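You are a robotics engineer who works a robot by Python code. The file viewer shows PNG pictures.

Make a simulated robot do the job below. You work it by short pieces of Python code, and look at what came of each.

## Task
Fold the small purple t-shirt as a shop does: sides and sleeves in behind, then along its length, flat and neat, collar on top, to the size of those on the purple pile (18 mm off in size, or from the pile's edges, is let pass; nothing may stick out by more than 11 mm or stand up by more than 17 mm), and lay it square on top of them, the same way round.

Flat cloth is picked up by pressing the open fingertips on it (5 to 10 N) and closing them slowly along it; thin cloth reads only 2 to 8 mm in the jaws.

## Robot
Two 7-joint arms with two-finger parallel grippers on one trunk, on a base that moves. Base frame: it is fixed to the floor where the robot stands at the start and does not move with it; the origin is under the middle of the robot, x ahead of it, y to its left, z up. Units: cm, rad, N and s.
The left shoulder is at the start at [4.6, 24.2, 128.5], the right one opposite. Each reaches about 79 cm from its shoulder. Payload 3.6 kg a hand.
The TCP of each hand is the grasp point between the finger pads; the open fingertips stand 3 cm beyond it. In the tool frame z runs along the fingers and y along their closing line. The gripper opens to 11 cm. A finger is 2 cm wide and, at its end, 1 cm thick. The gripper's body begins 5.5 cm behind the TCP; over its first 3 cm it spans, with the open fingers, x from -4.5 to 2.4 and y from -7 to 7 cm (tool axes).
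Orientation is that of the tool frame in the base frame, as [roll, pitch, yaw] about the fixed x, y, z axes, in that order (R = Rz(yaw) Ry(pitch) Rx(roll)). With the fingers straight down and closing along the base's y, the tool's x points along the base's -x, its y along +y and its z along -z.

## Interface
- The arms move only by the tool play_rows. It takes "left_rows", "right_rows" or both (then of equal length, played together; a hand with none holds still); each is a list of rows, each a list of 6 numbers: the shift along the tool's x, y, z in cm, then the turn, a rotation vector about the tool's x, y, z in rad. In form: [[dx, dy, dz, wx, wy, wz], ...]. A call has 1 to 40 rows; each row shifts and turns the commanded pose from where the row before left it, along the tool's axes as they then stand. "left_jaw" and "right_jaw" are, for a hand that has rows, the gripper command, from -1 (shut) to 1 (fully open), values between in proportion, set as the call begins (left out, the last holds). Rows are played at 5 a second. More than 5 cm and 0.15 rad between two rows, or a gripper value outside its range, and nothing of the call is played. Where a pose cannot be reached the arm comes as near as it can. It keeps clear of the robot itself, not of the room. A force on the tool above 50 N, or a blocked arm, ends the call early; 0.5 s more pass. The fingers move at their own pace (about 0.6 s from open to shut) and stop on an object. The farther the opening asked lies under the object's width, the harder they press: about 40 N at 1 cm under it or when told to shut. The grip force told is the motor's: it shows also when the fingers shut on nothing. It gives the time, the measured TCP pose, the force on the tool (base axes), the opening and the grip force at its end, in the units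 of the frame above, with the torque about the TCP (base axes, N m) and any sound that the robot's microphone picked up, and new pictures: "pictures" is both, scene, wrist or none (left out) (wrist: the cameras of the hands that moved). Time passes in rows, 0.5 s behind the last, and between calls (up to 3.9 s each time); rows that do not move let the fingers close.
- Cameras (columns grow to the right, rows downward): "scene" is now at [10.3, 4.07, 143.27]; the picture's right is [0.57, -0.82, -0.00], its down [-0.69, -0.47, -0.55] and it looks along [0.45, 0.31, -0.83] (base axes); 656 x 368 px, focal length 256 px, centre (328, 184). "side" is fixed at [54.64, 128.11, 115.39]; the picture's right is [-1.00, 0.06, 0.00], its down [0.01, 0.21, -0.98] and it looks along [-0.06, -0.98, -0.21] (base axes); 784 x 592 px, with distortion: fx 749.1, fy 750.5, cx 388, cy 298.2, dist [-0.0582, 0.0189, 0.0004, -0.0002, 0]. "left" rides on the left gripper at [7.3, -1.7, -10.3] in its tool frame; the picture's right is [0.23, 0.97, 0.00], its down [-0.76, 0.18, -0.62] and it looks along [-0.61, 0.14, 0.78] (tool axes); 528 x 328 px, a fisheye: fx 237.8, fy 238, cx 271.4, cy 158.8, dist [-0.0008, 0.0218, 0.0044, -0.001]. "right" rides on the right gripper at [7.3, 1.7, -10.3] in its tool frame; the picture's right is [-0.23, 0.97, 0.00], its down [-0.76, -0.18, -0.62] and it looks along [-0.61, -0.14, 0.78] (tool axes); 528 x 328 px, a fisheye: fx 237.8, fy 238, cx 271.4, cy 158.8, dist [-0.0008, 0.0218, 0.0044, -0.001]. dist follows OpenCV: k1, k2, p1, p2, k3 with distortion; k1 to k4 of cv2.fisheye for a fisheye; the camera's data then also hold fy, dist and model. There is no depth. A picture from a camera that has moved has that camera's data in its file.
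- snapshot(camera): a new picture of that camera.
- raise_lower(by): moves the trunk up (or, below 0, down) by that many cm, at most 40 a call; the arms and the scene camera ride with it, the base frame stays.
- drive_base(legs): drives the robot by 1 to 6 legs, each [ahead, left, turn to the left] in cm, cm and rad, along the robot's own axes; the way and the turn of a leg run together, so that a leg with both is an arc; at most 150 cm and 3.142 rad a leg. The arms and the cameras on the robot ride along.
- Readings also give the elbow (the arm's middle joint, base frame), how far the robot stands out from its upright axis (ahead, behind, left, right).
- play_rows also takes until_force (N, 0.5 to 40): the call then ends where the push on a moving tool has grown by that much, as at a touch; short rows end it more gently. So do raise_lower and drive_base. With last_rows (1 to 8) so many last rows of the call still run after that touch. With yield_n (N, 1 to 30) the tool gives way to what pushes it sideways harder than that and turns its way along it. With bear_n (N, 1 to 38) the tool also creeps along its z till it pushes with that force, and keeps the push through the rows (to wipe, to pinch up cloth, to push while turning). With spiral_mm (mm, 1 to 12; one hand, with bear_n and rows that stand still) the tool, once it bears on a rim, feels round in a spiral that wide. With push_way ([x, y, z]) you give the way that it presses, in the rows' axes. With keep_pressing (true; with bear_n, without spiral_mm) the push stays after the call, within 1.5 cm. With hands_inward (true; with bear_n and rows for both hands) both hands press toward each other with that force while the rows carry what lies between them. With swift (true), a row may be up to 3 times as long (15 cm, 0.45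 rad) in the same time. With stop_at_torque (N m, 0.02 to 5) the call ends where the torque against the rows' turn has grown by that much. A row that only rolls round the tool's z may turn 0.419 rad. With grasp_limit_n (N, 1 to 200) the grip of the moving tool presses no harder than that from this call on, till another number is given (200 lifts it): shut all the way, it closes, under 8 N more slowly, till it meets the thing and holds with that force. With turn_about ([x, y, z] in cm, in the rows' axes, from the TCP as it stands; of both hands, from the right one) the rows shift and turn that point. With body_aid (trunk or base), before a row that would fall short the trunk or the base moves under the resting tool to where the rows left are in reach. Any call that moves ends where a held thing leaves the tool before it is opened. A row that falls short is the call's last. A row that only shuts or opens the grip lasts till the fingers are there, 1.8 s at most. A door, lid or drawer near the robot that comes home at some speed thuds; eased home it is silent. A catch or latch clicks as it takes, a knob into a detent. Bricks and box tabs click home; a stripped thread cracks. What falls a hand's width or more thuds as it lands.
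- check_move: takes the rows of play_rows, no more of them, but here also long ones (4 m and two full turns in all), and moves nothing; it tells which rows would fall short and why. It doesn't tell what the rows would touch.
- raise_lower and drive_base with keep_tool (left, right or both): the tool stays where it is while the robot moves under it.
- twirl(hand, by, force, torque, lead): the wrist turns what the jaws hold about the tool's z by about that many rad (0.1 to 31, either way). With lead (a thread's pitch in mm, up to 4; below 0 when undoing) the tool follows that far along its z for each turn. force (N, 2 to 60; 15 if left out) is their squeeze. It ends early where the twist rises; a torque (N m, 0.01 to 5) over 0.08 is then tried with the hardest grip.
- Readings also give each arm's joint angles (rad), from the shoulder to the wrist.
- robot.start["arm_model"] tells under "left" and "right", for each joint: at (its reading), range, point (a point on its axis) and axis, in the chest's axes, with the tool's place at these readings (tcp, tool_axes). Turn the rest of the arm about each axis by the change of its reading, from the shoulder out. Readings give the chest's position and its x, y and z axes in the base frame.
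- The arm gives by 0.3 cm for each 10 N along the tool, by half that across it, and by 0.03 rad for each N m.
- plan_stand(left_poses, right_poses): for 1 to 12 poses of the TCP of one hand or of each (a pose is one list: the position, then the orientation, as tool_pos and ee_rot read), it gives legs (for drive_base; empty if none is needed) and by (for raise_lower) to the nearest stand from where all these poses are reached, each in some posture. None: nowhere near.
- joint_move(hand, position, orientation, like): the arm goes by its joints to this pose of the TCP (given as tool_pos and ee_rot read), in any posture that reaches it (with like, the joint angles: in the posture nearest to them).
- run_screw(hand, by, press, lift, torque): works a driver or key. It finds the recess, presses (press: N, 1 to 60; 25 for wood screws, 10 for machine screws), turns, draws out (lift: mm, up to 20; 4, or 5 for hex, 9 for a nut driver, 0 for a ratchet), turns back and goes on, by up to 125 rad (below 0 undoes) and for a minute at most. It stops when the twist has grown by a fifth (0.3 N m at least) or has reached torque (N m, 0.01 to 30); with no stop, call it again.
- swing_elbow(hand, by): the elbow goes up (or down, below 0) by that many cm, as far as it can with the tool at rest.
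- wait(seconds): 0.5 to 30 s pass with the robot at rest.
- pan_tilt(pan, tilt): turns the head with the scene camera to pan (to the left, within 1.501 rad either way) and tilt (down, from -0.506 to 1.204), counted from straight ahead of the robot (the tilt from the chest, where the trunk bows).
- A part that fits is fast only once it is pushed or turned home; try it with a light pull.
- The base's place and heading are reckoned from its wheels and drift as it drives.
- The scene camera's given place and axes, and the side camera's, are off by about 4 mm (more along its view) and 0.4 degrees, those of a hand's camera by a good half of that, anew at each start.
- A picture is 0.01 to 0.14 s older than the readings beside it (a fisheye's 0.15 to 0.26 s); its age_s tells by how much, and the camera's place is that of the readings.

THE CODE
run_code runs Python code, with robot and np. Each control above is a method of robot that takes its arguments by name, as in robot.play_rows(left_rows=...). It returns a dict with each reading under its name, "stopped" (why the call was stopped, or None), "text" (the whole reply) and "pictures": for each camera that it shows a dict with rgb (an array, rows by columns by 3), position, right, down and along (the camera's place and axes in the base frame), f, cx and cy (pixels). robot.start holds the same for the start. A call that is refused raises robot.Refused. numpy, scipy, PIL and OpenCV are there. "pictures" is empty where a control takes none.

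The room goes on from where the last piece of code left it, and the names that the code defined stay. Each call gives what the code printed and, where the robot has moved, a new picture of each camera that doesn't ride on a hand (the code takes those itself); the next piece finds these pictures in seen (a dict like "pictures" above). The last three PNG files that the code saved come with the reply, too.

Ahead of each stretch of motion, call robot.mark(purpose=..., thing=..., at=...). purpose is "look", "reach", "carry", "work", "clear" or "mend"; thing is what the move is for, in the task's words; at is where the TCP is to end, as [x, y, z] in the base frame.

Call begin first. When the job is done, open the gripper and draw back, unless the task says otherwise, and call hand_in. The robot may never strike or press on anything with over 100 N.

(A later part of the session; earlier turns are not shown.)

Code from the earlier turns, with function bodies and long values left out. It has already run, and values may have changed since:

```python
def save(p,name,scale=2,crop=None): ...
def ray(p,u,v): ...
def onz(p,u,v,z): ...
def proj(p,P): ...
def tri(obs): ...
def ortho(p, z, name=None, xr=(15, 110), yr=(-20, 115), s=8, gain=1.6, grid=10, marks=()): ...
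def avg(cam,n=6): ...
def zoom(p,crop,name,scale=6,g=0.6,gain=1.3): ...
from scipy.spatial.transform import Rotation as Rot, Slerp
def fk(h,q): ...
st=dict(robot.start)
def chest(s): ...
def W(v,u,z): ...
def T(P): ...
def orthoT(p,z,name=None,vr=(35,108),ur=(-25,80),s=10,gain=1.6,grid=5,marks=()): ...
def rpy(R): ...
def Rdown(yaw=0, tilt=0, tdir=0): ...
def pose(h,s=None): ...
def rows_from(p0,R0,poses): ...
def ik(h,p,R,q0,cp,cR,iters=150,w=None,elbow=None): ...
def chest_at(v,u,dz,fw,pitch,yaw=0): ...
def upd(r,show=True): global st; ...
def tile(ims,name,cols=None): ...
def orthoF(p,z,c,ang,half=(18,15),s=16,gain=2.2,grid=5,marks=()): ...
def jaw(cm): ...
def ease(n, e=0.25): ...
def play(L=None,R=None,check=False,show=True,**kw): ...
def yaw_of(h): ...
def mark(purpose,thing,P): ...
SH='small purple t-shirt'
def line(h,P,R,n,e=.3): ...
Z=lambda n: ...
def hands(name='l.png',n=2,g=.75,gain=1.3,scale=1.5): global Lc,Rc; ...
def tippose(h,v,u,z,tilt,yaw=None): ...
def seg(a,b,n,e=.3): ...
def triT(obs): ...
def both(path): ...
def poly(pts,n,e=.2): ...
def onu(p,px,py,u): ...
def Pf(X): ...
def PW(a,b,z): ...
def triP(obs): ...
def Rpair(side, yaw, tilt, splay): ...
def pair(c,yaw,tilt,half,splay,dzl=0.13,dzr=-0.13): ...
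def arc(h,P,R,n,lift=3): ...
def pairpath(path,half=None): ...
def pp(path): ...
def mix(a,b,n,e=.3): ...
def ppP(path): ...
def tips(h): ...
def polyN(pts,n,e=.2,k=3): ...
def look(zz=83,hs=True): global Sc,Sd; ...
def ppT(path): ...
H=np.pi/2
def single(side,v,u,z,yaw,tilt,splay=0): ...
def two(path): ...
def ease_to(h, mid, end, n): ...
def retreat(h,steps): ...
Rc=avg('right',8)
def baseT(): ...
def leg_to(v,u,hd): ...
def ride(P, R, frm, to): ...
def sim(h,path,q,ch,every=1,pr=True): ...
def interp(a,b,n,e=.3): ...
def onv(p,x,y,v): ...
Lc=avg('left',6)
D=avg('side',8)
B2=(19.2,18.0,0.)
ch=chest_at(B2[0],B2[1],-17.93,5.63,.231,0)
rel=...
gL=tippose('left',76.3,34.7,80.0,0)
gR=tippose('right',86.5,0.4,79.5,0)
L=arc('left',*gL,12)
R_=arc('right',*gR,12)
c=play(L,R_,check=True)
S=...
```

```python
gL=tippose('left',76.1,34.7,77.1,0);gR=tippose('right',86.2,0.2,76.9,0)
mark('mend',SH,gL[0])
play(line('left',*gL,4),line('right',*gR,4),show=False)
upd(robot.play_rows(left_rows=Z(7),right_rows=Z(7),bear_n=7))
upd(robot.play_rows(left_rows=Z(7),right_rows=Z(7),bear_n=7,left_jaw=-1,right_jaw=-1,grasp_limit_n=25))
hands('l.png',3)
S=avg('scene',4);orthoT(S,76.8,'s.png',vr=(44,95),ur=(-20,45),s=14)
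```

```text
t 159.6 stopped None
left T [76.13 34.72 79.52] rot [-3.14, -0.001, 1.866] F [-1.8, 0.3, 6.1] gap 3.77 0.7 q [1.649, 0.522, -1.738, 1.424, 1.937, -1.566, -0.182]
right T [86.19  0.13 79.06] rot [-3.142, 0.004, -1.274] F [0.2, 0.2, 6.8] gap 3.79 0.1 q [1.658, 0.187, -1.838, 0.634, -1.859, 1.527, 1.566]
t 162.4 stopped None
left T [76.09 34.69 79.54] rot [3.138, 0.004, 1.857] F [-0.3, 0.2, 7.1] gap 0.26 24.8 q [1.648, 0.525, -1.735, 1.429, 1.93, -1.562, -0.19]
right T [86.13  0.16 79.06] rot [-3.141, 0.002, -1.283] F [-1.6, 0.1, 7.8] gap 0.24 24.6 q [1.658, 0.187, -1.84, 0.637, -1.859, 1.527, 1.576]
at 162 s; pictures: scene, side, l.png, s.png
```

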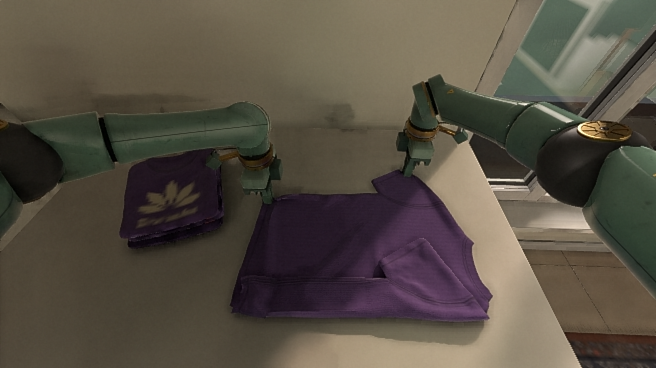

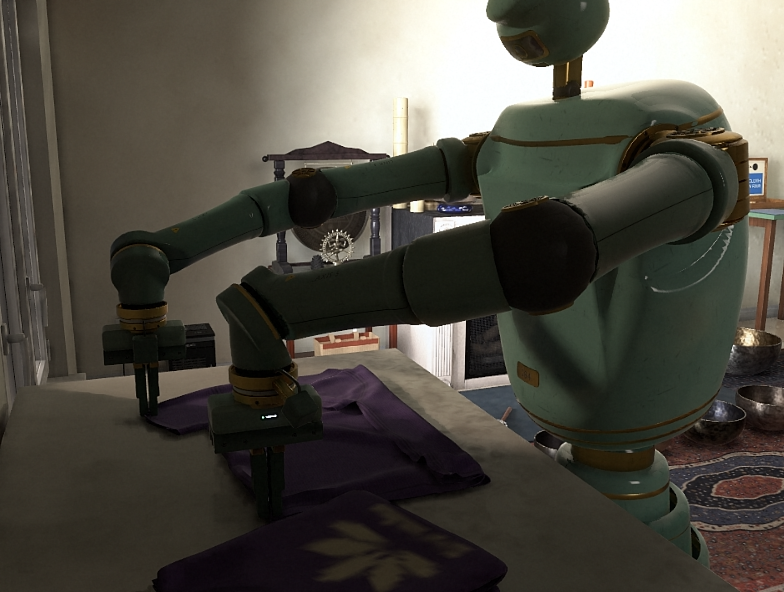

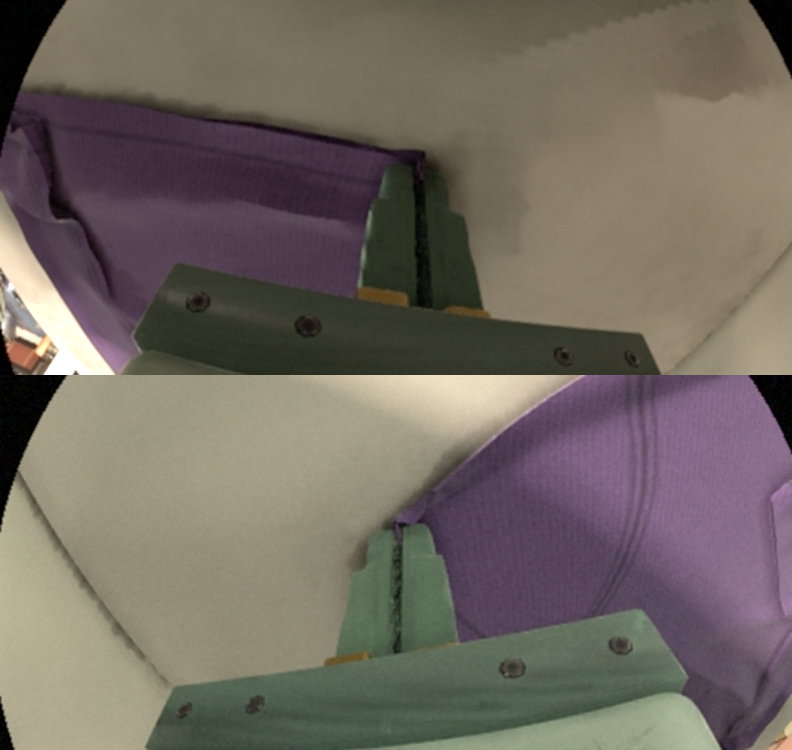

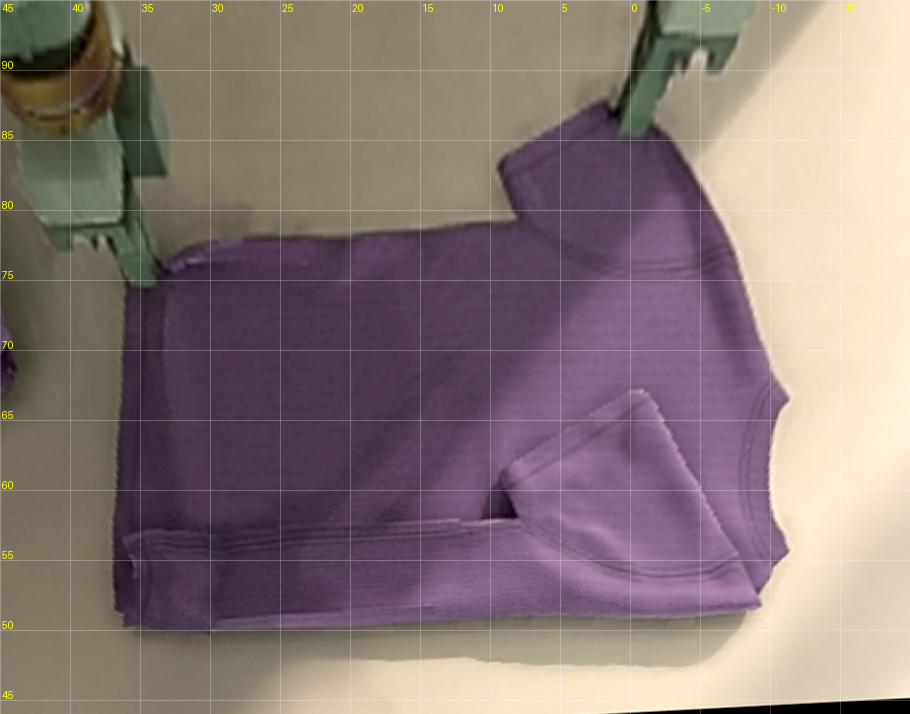

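```python
def t4(tR=.28,tL=.45,n=20):
    L=[];R_=[]
    for t in ease(n,.25):
        th=np.pi*min(t,1);c=(1-np.cos(th))/2;s=np.sin(th);k=max(0,(t-.35)/.65)
        L.append(tippose('left',76.1+(63.3-76.1)*c,34.7+.8*min(1,2*t),76.55+5.6*s**.8+1.0*c if s>1e-6 else 77.55,tL*k))
        R_.append(tippose('right',86.1+(55.7-86.1)*c,.16-.9*c,76.1+13.4*s+1.9*c,tR*k))
    return L,R_
L,R_=t4()
c=play(L,R_,check=True)
print([T(p+3*R[:,2]).round(1).tolist() for p,R in L[-5:]]);print([T(p+3*R[:,2]).round(1).tolist() for p,R in R_[-5:]])
print(np.abs(np.array(rows_from(*pose('right'),R_))).max(0))
```

```text
check: right hand would fall short: row 17 (row 17: joint 4 at its end (1 is at the shoulder); short by 1.1 cm and 0.017 rad; another posture of the arm reaches the last pose; with body_aid the robot looks for a place from which the rows are in reach)
[[63.9, 35.5, 80.2], [63.5, 35.5, 79.4], [63.4, 35.5, 78.7], [63.3, 35.5, 78.0], [63.3, 35.5, 77.6]]
[[57.0, -0.7, 83.4], [56.2, -0.7, 81.4], [55.8, -0.7, 79.8], [55.7, -0.7, 78.6], [55.7, -0.7, 78.0]]
[8.56759991e-02 2.97084363e+00 2.31759585e+00 2.62664165e-02
 1.99845344e-03 5.20426397e-03]
at 162 s; pictures: scene, side
```

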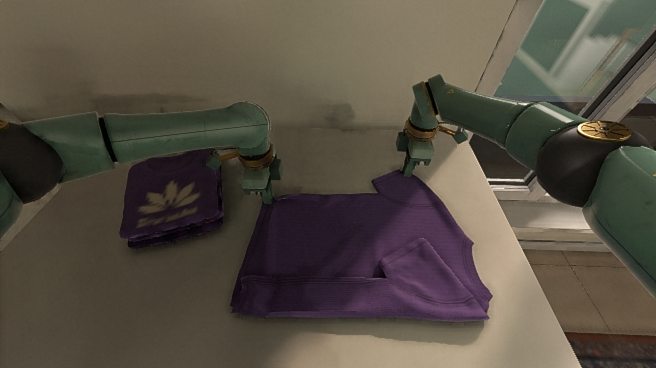

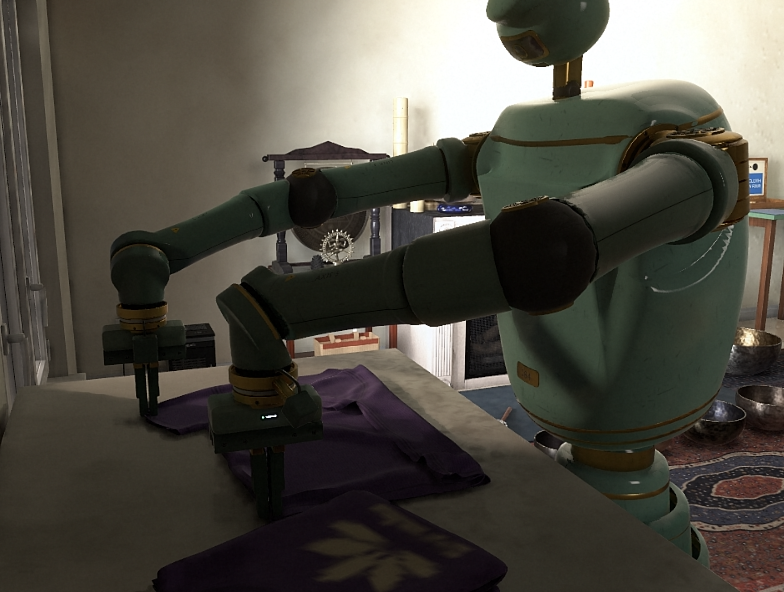

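```python
def seg(th0,th1,n,e):
    return [th0+(th1-th0)*t for t in ease(n,e)]
def Lp(th,tl): 
    c=(1-np.cos(th))/2;s=max(np.sin(th),0)
    return tippose('left',76.1+(63.3-76.1)*c,34.7+.8*min(1,2*th/np.pi),76.55+5.4*s**.8+1.0*c,tl)
def Rp(th,tl):
    c=(1-np.cos(th))/2;s=max(np.sin(th),0)
    return tippose('right',86.1+(55.7-86.1)*c,.16-.9*c,76.1+13.4*s+1.9*c,tl)
aL=np.arcsin(2.25/6.4);aR=np.arcsin(2.25/15.2)
L=[Lp(t,0) for t in seg(0,H-aL,10,.25)];R_=[Rp(t,0) for t in seg(0,H-aR,10,.25)]
mark('mend',SH,Rp(np.pi,.36)[0])
play(L,R_,show=False)
r=upd(robot.drive_base(legs=[[-4.5,0,0]]));print(baseT())
hands('l.png',3)
S=avg('scene',4);orthoT(S,76.8,'s.png',vr=(44,95),ur=(-20,45),s=14)
```

```text
t 166.2 stopped None
left T [67.36 35.41 84.86] rot [-3.138, -0.005, 1.868] F [-1.2, 0.2, 0.8] gap 0.24 24.3 q [1.768, 0.644, -1.751, 1.696, 2.021, -1.656, -0.01]
right T [68.57 -0.2  92.87] rot [3.142, -0.003, -1.274] F [-1.1, -0.3, -0.6] gap 0.24 24.3 q [2.007, 0.642, -1.829, 1.677, -1.943, 1.712, 2.047]
(np.float64(14.43018561001247), np.float64(18.333536027198598), 0.0010000000000000009)
at 167 s; pictures: scene, side, l.png, s.png
```

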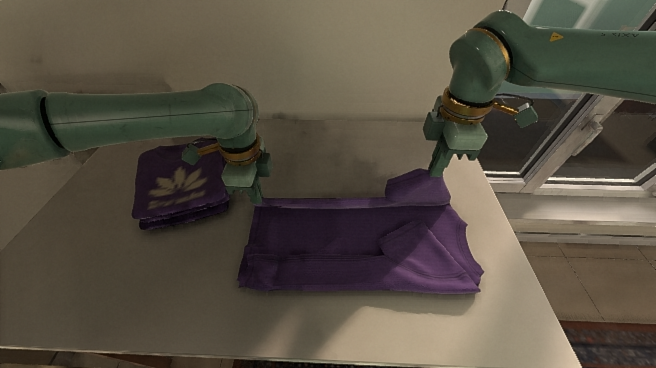

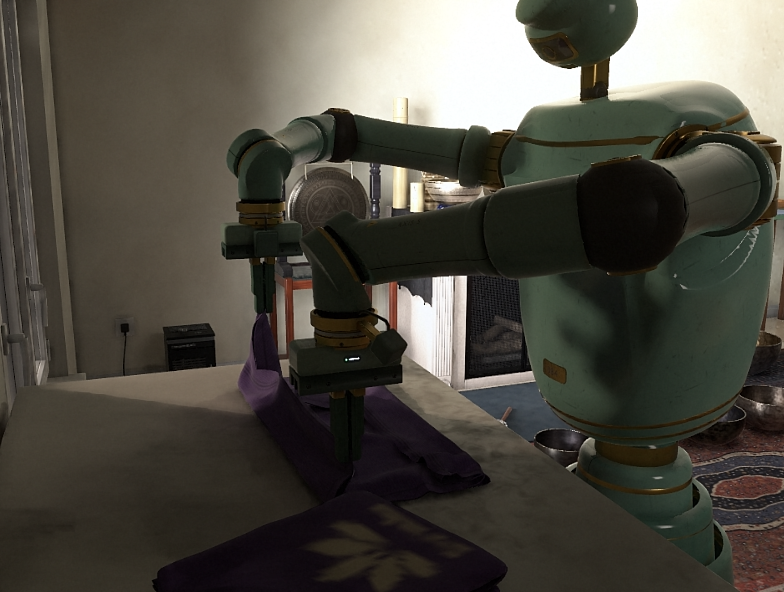

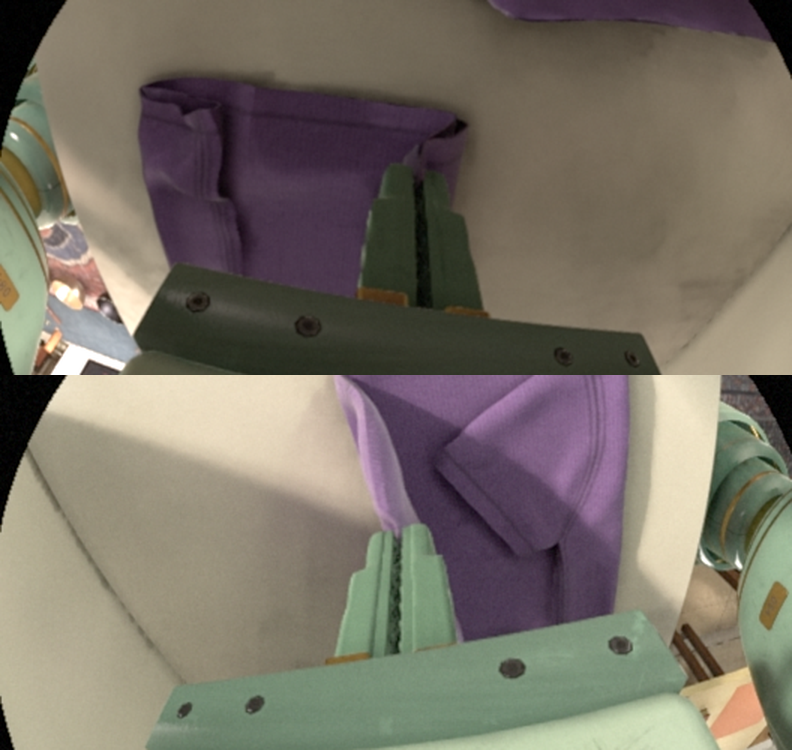

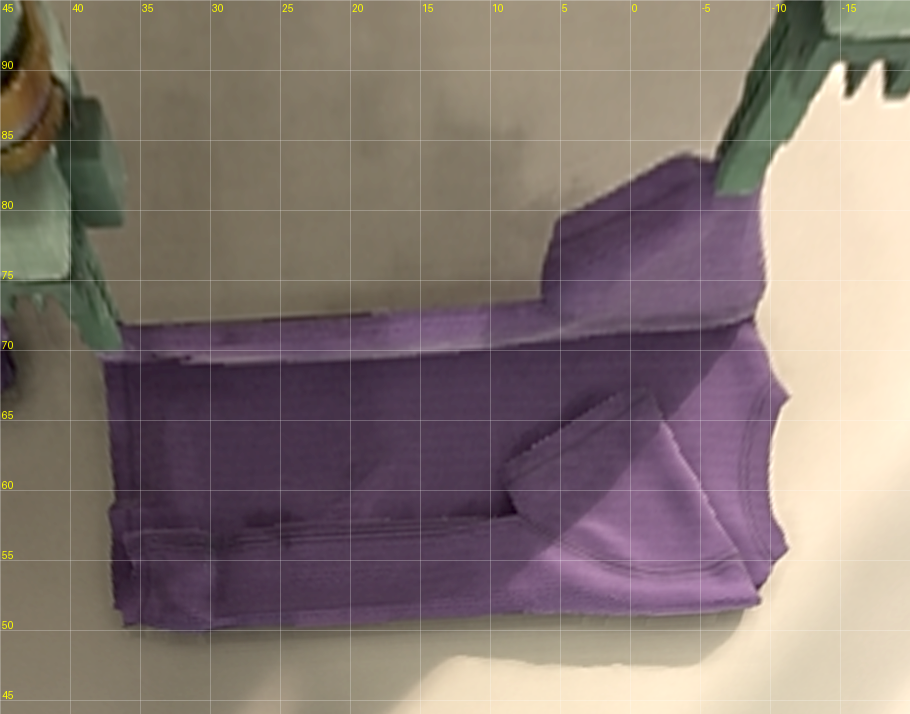

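```python
n=11
tt=ease(n,.25)
L=[Lp(H+aL+(H-aL)*min(t,1),.5*t) for t in tt];R_=[Rp(H+aR+(H-aR)*min(t,1),.4*t) for t in tt]
c=play(L,R_,check=True)
if 'every row' in c['text']:
    play(L,R_)
    hands('l.png',3)
    S=avg('scene',4);orthoT(S,76.8,'s.png',vr=(44,85),ur=(-20,45),s=14)
    D=avg('side',6);zoom(D,(230,340,520,530),'d.png',4,g=.55,gain=1.7)
```

```text
check: every row is in reach
t 169.6 stopped None
left T [61.95 35.43 80.18] rot [2.646, -0.002, 1.866] F [-1.5, 1.0, 1.9] gap 0.24 23.8 q [1.581, 0.805, -1.847, 2.204, 1.127, -1.557, 0.492]
right T [54.62 -0.79 80.78] rot [-2.741, 0.002, -1.279] F [-1.7, 0.1, -0.4] gap 0.24 24.8 q [1.806, 0.822, -2.136, 2.428, -2.871, 1.527, 2.946]
at 170 s; pictures: scene, side, l.png, s.png, d.png
```

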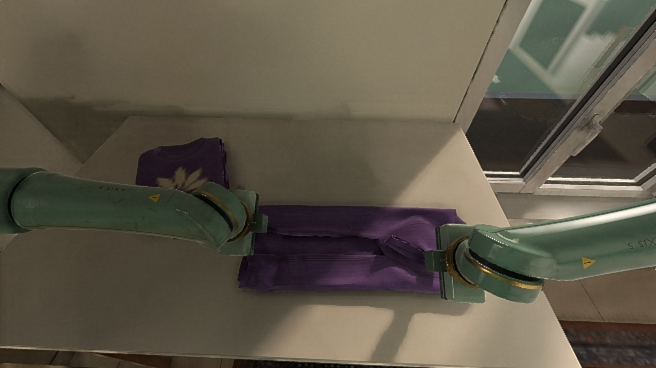

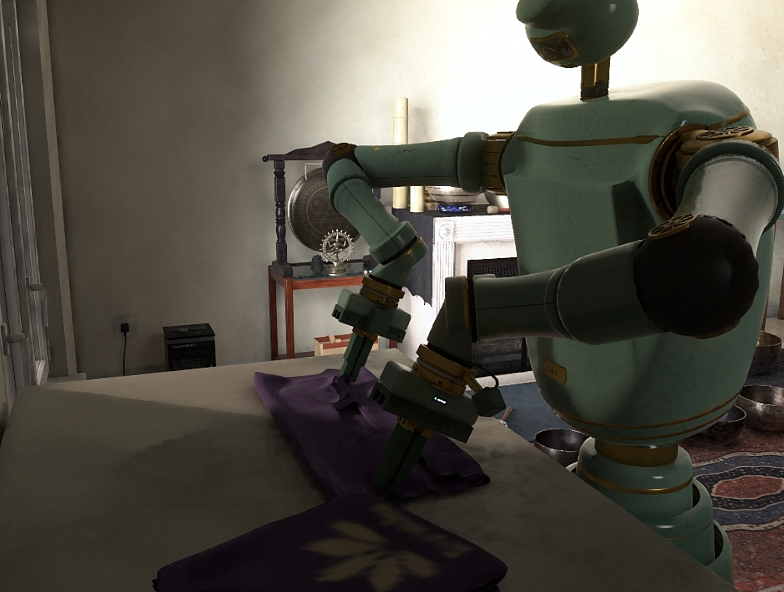

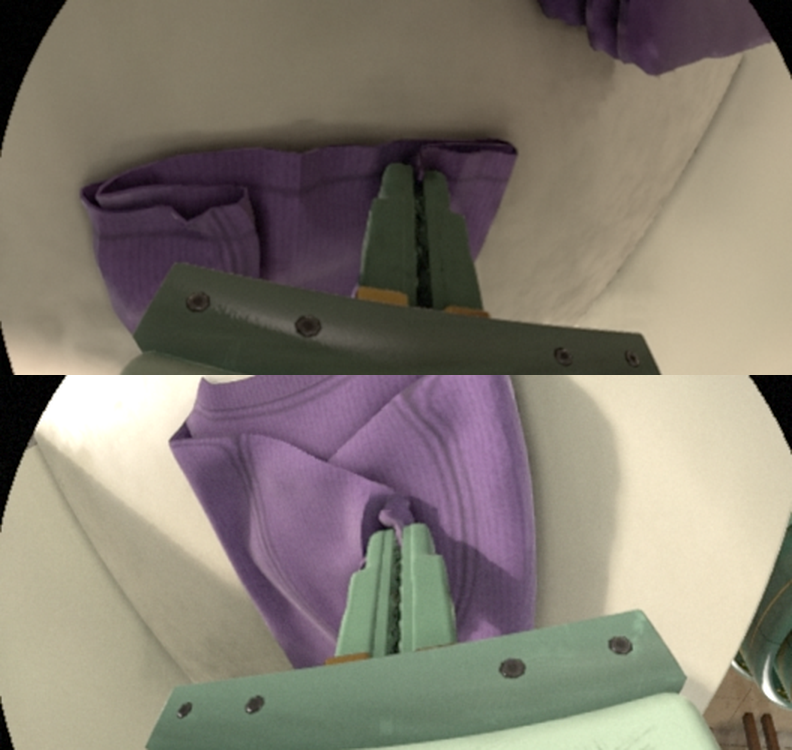

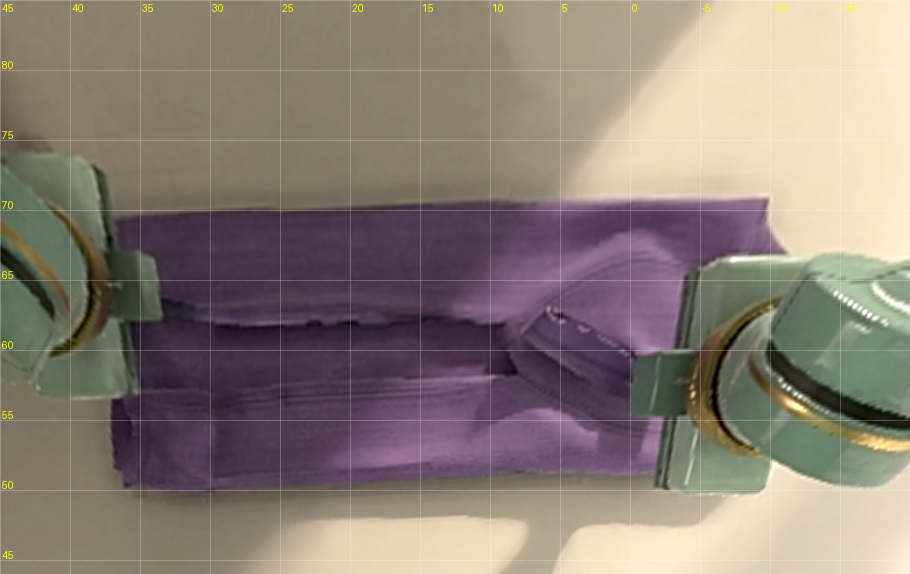

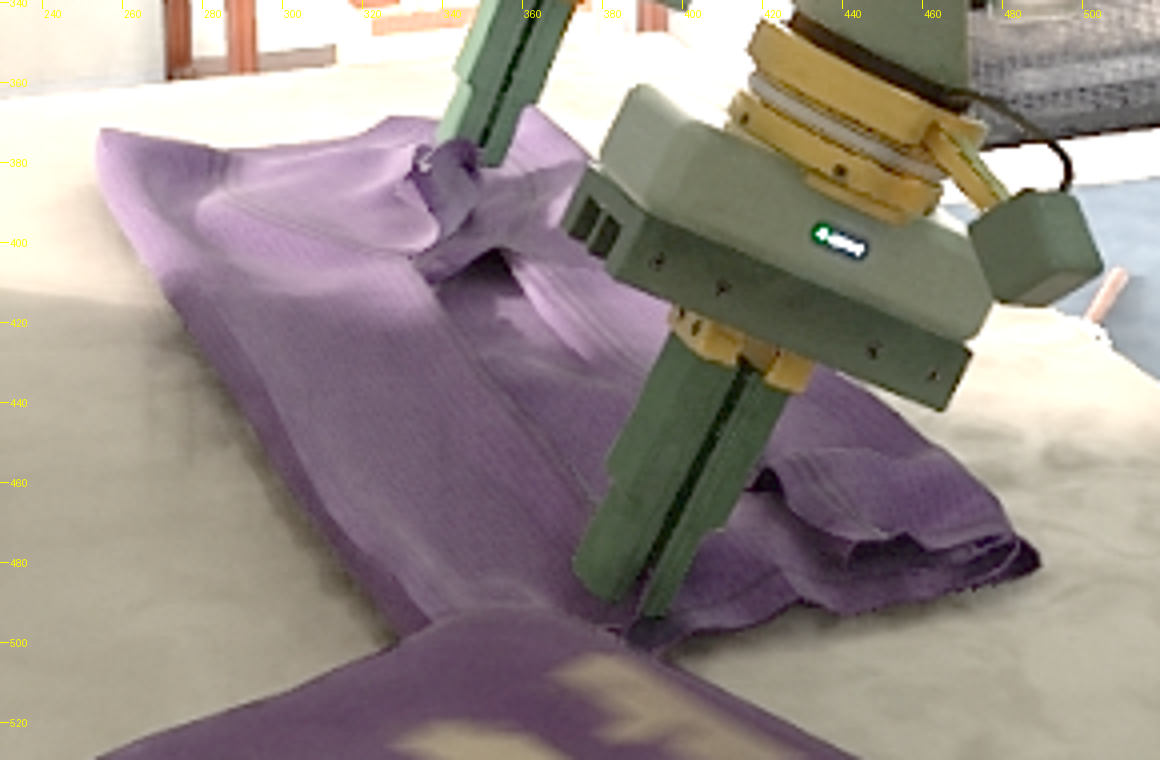

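```python
hs=[.15,.3,.7,1.8,3.6,5.5,6.8];ts=[1,1,.97,.9,.7,.45,.25];dv=[0,0,-.1,-.4,-.7,-.8,-.8]
L=[tippose('left',63.35+d,35.45,77.55+h,.5*t) for h,t,d in zip(hs,ts,dv)]
R_=[tippose('right',55.75+d*.6,-.75,78.0+h,.4*t) for h,t,d in zip(hs,ts,dv)]
mark('mend',SH,L[-1][0])
play(L,R_,left_jaw=jaw(3),right_jaw=jaw(3))
hands('l.png',3)
S=avg('scene',4);orthoT(S,76.8,'s.png',vr=(44,85),ur=(-20,45),s=14)
D=avg('side',6);zoom(D,(230,340,520,530),'d.png',4,g=.55,gain=1.7)
```

```text
t 171.7 stopped None
left T [62.18 35.52 87.25] rot [3.011, 0.005, 1.857] F [-1.2, 0.8, 1.2] gap 2.95 0.1 q [1.822, 0.782, -1.758, 2.058, 1.869, -1.637, 0.213]
right T [55.04 -0.77 87.8 ] rot [-3.046, -0.005, -1.274] F [-1.0, 0.3, -1.1] gap 3.02 0.1 q [1.934, 0.866, -1.88, 2.32, -2.231, 1.618, 2.555]
at 172 s; pictures: scene, side, l.png, s.png, d.png
```

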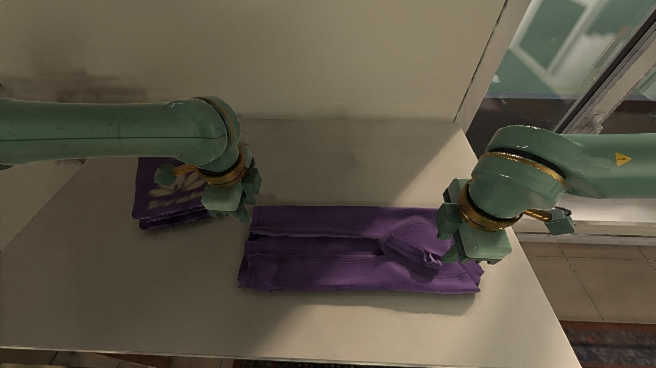

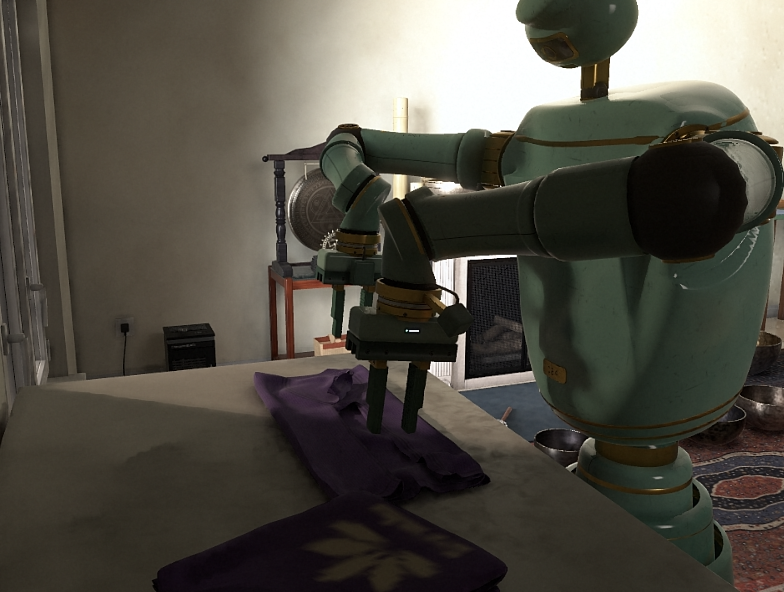

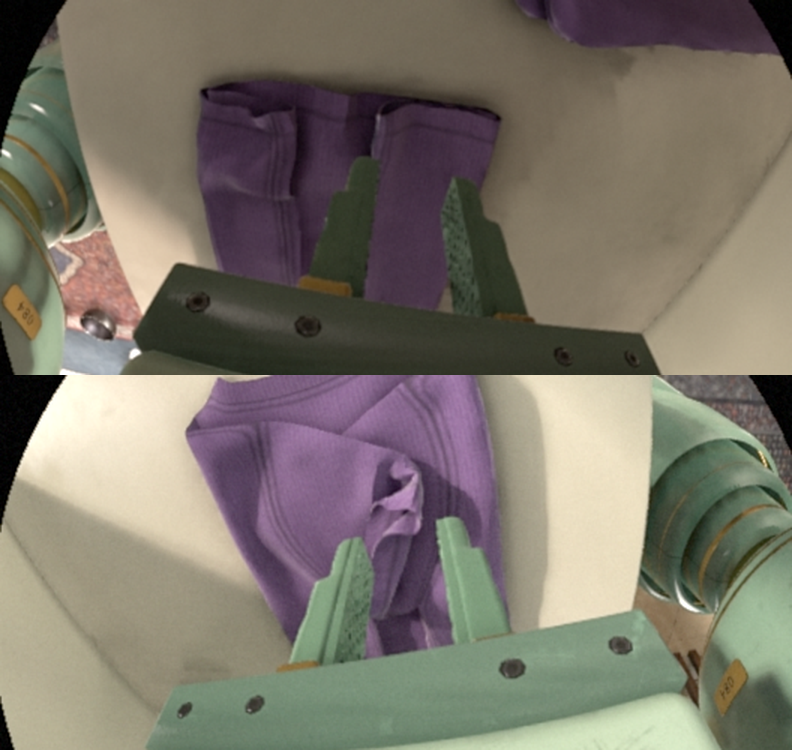

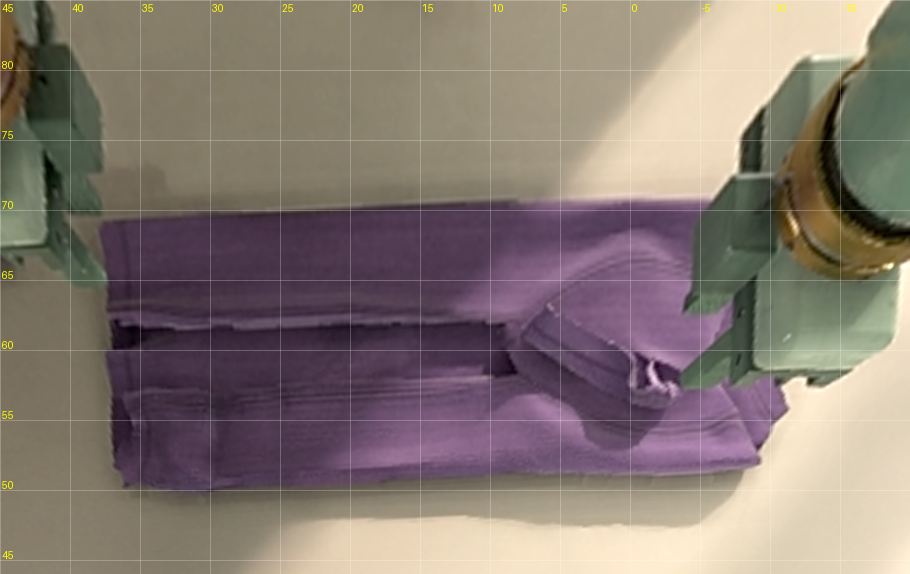

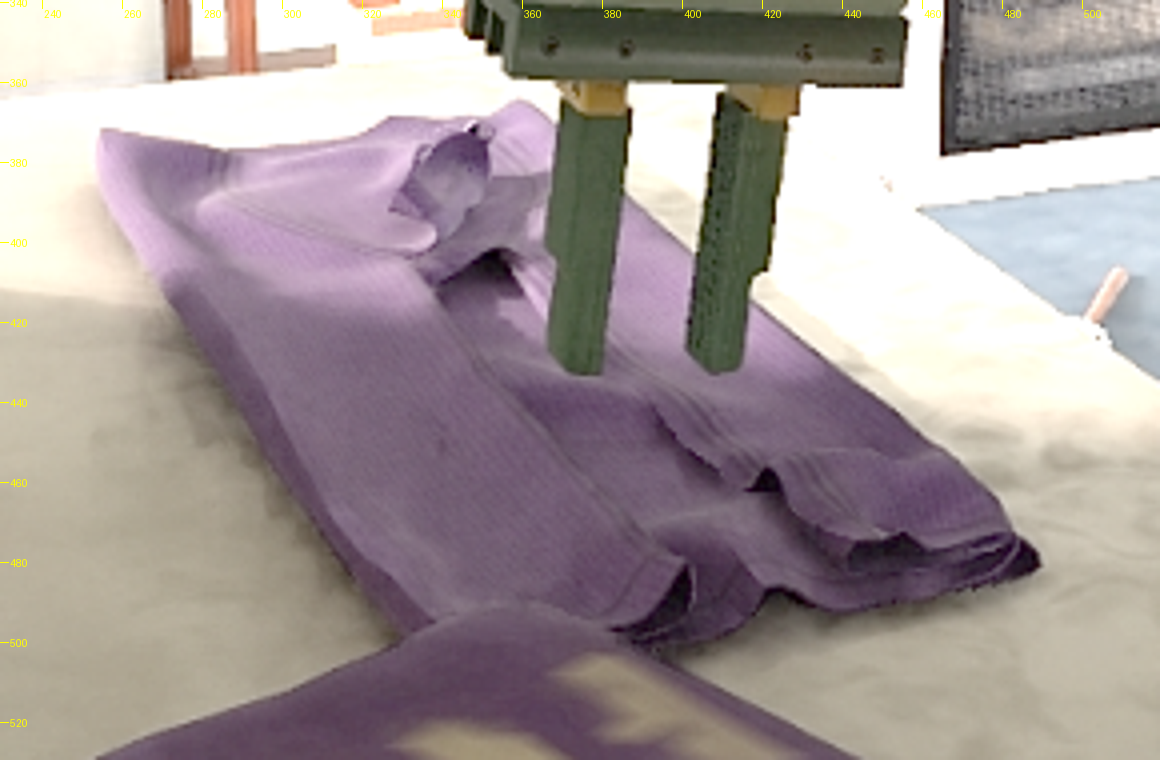

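```python
Rc=avg('right',8);S=avg('scene',8);D=avg('side',8)
zoom(Rc,(200,20,330,190),'a.png',6,g=.9,gain=1.2)
zoom(S,(365,205,475,295),'b.png',9,g=.7,gain=1.6)
zoom(D,(290,355,380,420),'d.png',11,g=.7,gain=1.5)
```

```text
at 172 s; pictures: a.png, b.png, d.png
```

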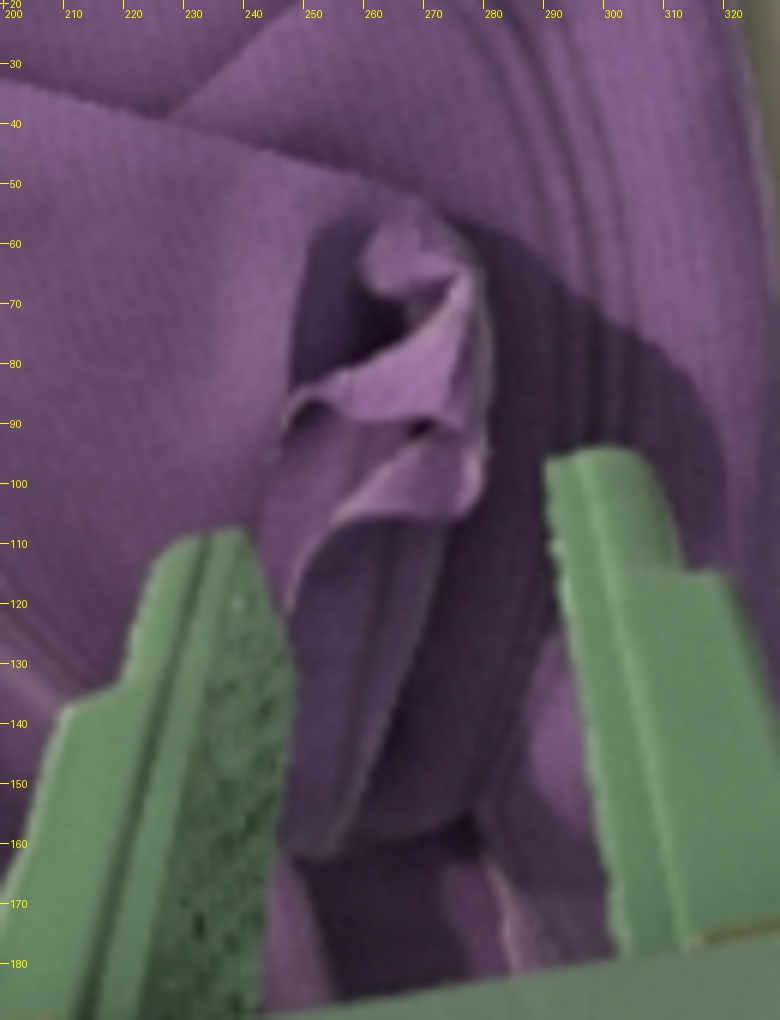

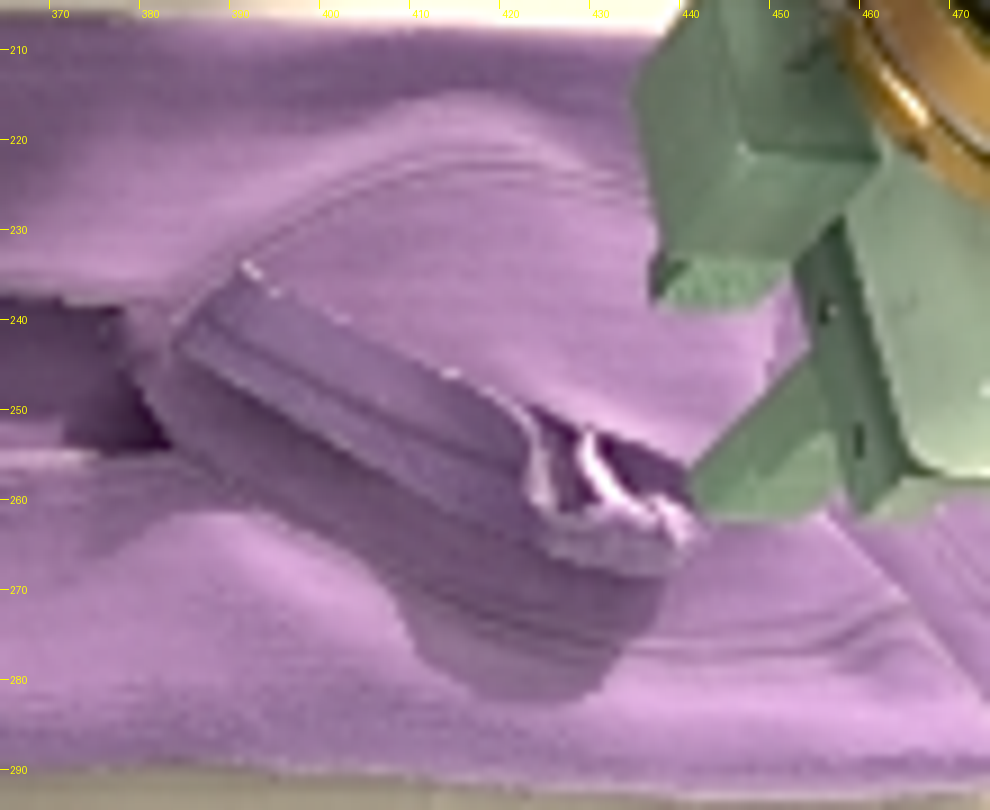

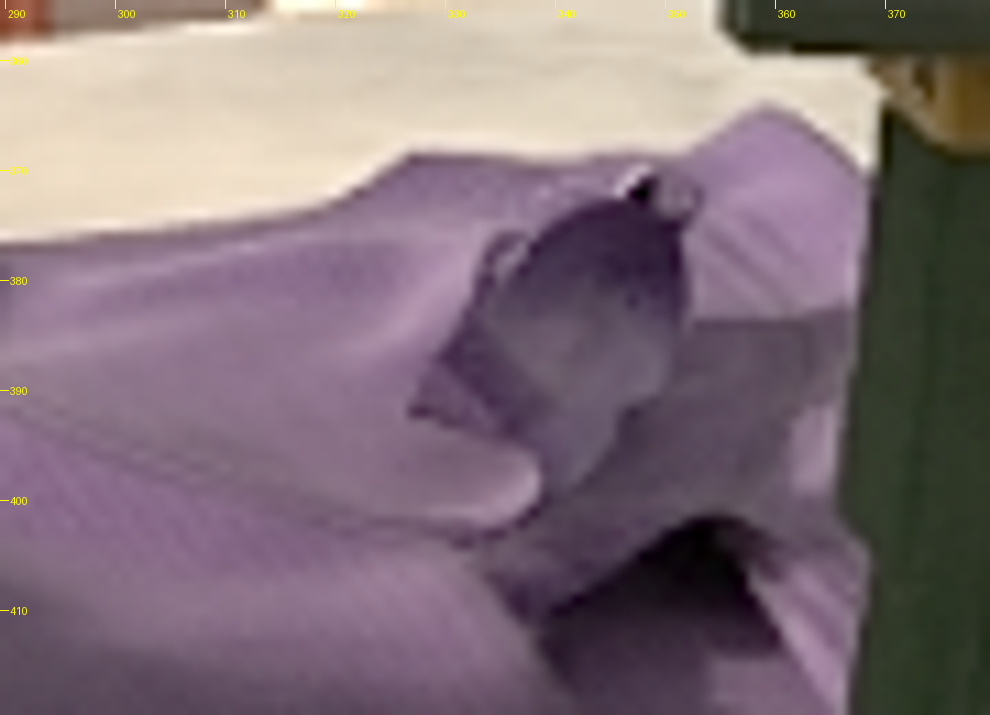

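```python
print('lower corner',triT([(S,391.5,234),(D,327,392)]))
print('tip',triT([(S,430,252.5),(Rc,248,87)]),triT([(S,430,252.5),(Rc,248,87),(D,336,377)]))
print('top',triT([(S,425,261),(Rc,278,102)]))
print('tip top',triT([(S,440,264),(Rc,277,66)]),triT([(Rc,277,66),(D,348,370.5)]))
print('roll end',triT([(S,384,243),(Rc,255,162)]),triT([(S,384,243),(D,339,398)]))
print('near armpit',triT([(S,383,254),(D,354,402)]))
print('seam apex',triT([(S,418,222),(D,283,389)]))
```

```text
lower corner (array([61.66,  6.6 , 79.15]), [0.17, 0.17])
tip (array([58.29, -0.97, 78.36]), [0.16, 0.16]) (array([58.11, -0.93, 78.6 ]), [0.23, 0.17, 0.18])
top (array([55.91,  0.68, 79.21]), [0.26, 0.26])
tip top (array([55.51, -2.34, 78.75]), [0.43, 0.43]) (array([55.25, -2.62, 78.85]), [0.16, 0.16])
roll end (array([60.14,  7.99, 77.92]), [0.18, 0.18]) (array([60.11,  8.08, 78.42]), [0.04, 0.04])
near armpit (array([57.98,  8.38, 77.67]), [0.01, 0.01])
seam apex (array([66.34, -0.23, 77.69]), [0.25, 0.25])
at 172 s; pictures: none, as the robot has not moved
```

```python
ang=np.radians(23.6);dS=np.array([-np.cos(ang),np.sin(ang)])
RR=Rdown(np.radians(-203.6),.12,-ang);RL=Rdown(-H,.15,-H)
def tp(v,u,z,R): return W(v,u,z)-3*R[:,2],R
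s0=np.array([62.3,0.8])
n1=12
p0,R0=pose('right');sl=Slerp([0,1],Rot.from_matrix([R0,RR]));t0=T(tips('right'))
ptsR=polyN([np.r_[t0,0],[60.5,.2,83.5,.5],[63.2,.4,80.3,.85],[62.9,.55,78.0,1],np.r_[s0,77.1,1]],n1,.15)
R_=[tp(*q[:3],sl(min(1,(i+1)/(n1-2))).as_matrix()) for i,q in enumerate(ptsR)]
sw=[(1,77.05),(2.1,77.05),(3.3,77.05),(4.5,77.05),(5.7,77.1),(6.9,77.2),(8.0,77.35),(8.9,77.7),(9.5,78.8),(9.7,80.6),(9.4,82.6),(9.0,84)]
R_+=[tp(*(s0+d*dS),z,RR) for d,z in sw]
p0,R0=pose('left');sl=Slerp([0,1],Rot.from_matrix([R0,RL]));t0=T(tips('left'))
ptsL=polyN([t0,[56.5,29.5,82.5],[54.3,26.2,79.5],[54.2,26.0,77.8],[54.2,26.6,77.15]],n1,.15)
L=[tp(*q,sl(min(1,(i+1)/(n1-2))).as_matrix()) for i,q in enumerate(ptsL)]
L+=[tp(54.2-.03*d,26.6+d,z,RL) for d,z in[(1,77.1),(2.1,77.1),(3.3,77.1),(4.5,77.1),(5.7,77.1),(6.9,77.1),(8,77.15),(9,77.4),(9.7,78.4),(9.9,80.2),(9.6,82),(9.2,83.2)]]
print(np.abs(np.array(rows_from(*pose('right'),R_))).max(0).round(2),np.abs(np.array(rows_from(*pose('left'),L))).max(0).round(2))
c=play(L,R_,check=True)
if 'every row' in c['text']:
    mark('mend',SH,R_[-1][0])
    play(L,R_,left_jaw=jaw(2.6),right_jaw=jaw(4))
    hands('l.png',3)
    S=avg('scene',4);orthoT(S,76.8,'s.png',vr=(44,85),ur=(-20,45),s=14)
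    D=avg('side',6);zoom(D,(230,340,520,530),'d.png',4,g=.55,gain=1.7)
```

```text
[1.19 1.14 1.95 0.   0.   0.12] [1.19 1.03 1.81 0.01 0.01 0.  ]
check: every row is in reach
t 177.0 stopped None
left T [53.88 36.26 86.16] rot [-3.138, 0.145, 1.867] F [-0.7, 0.7, 1.0] gap 2.54 0.0 q [1.752, 0.963, -1.745, 2.292, 1.895, -1.532, 0.215]
right T [53.68  4.56 86.96] rot [3.141, -0.126, -0.119] F [-1.7, 0.5, -1.5] gap 4.03 0.1 q [2.025, 0.599, -2.004, 2.306, -2.196, 1.529, 1.679]
at 177 s; pictures: scene, side, l.png, s.png, d.png
```

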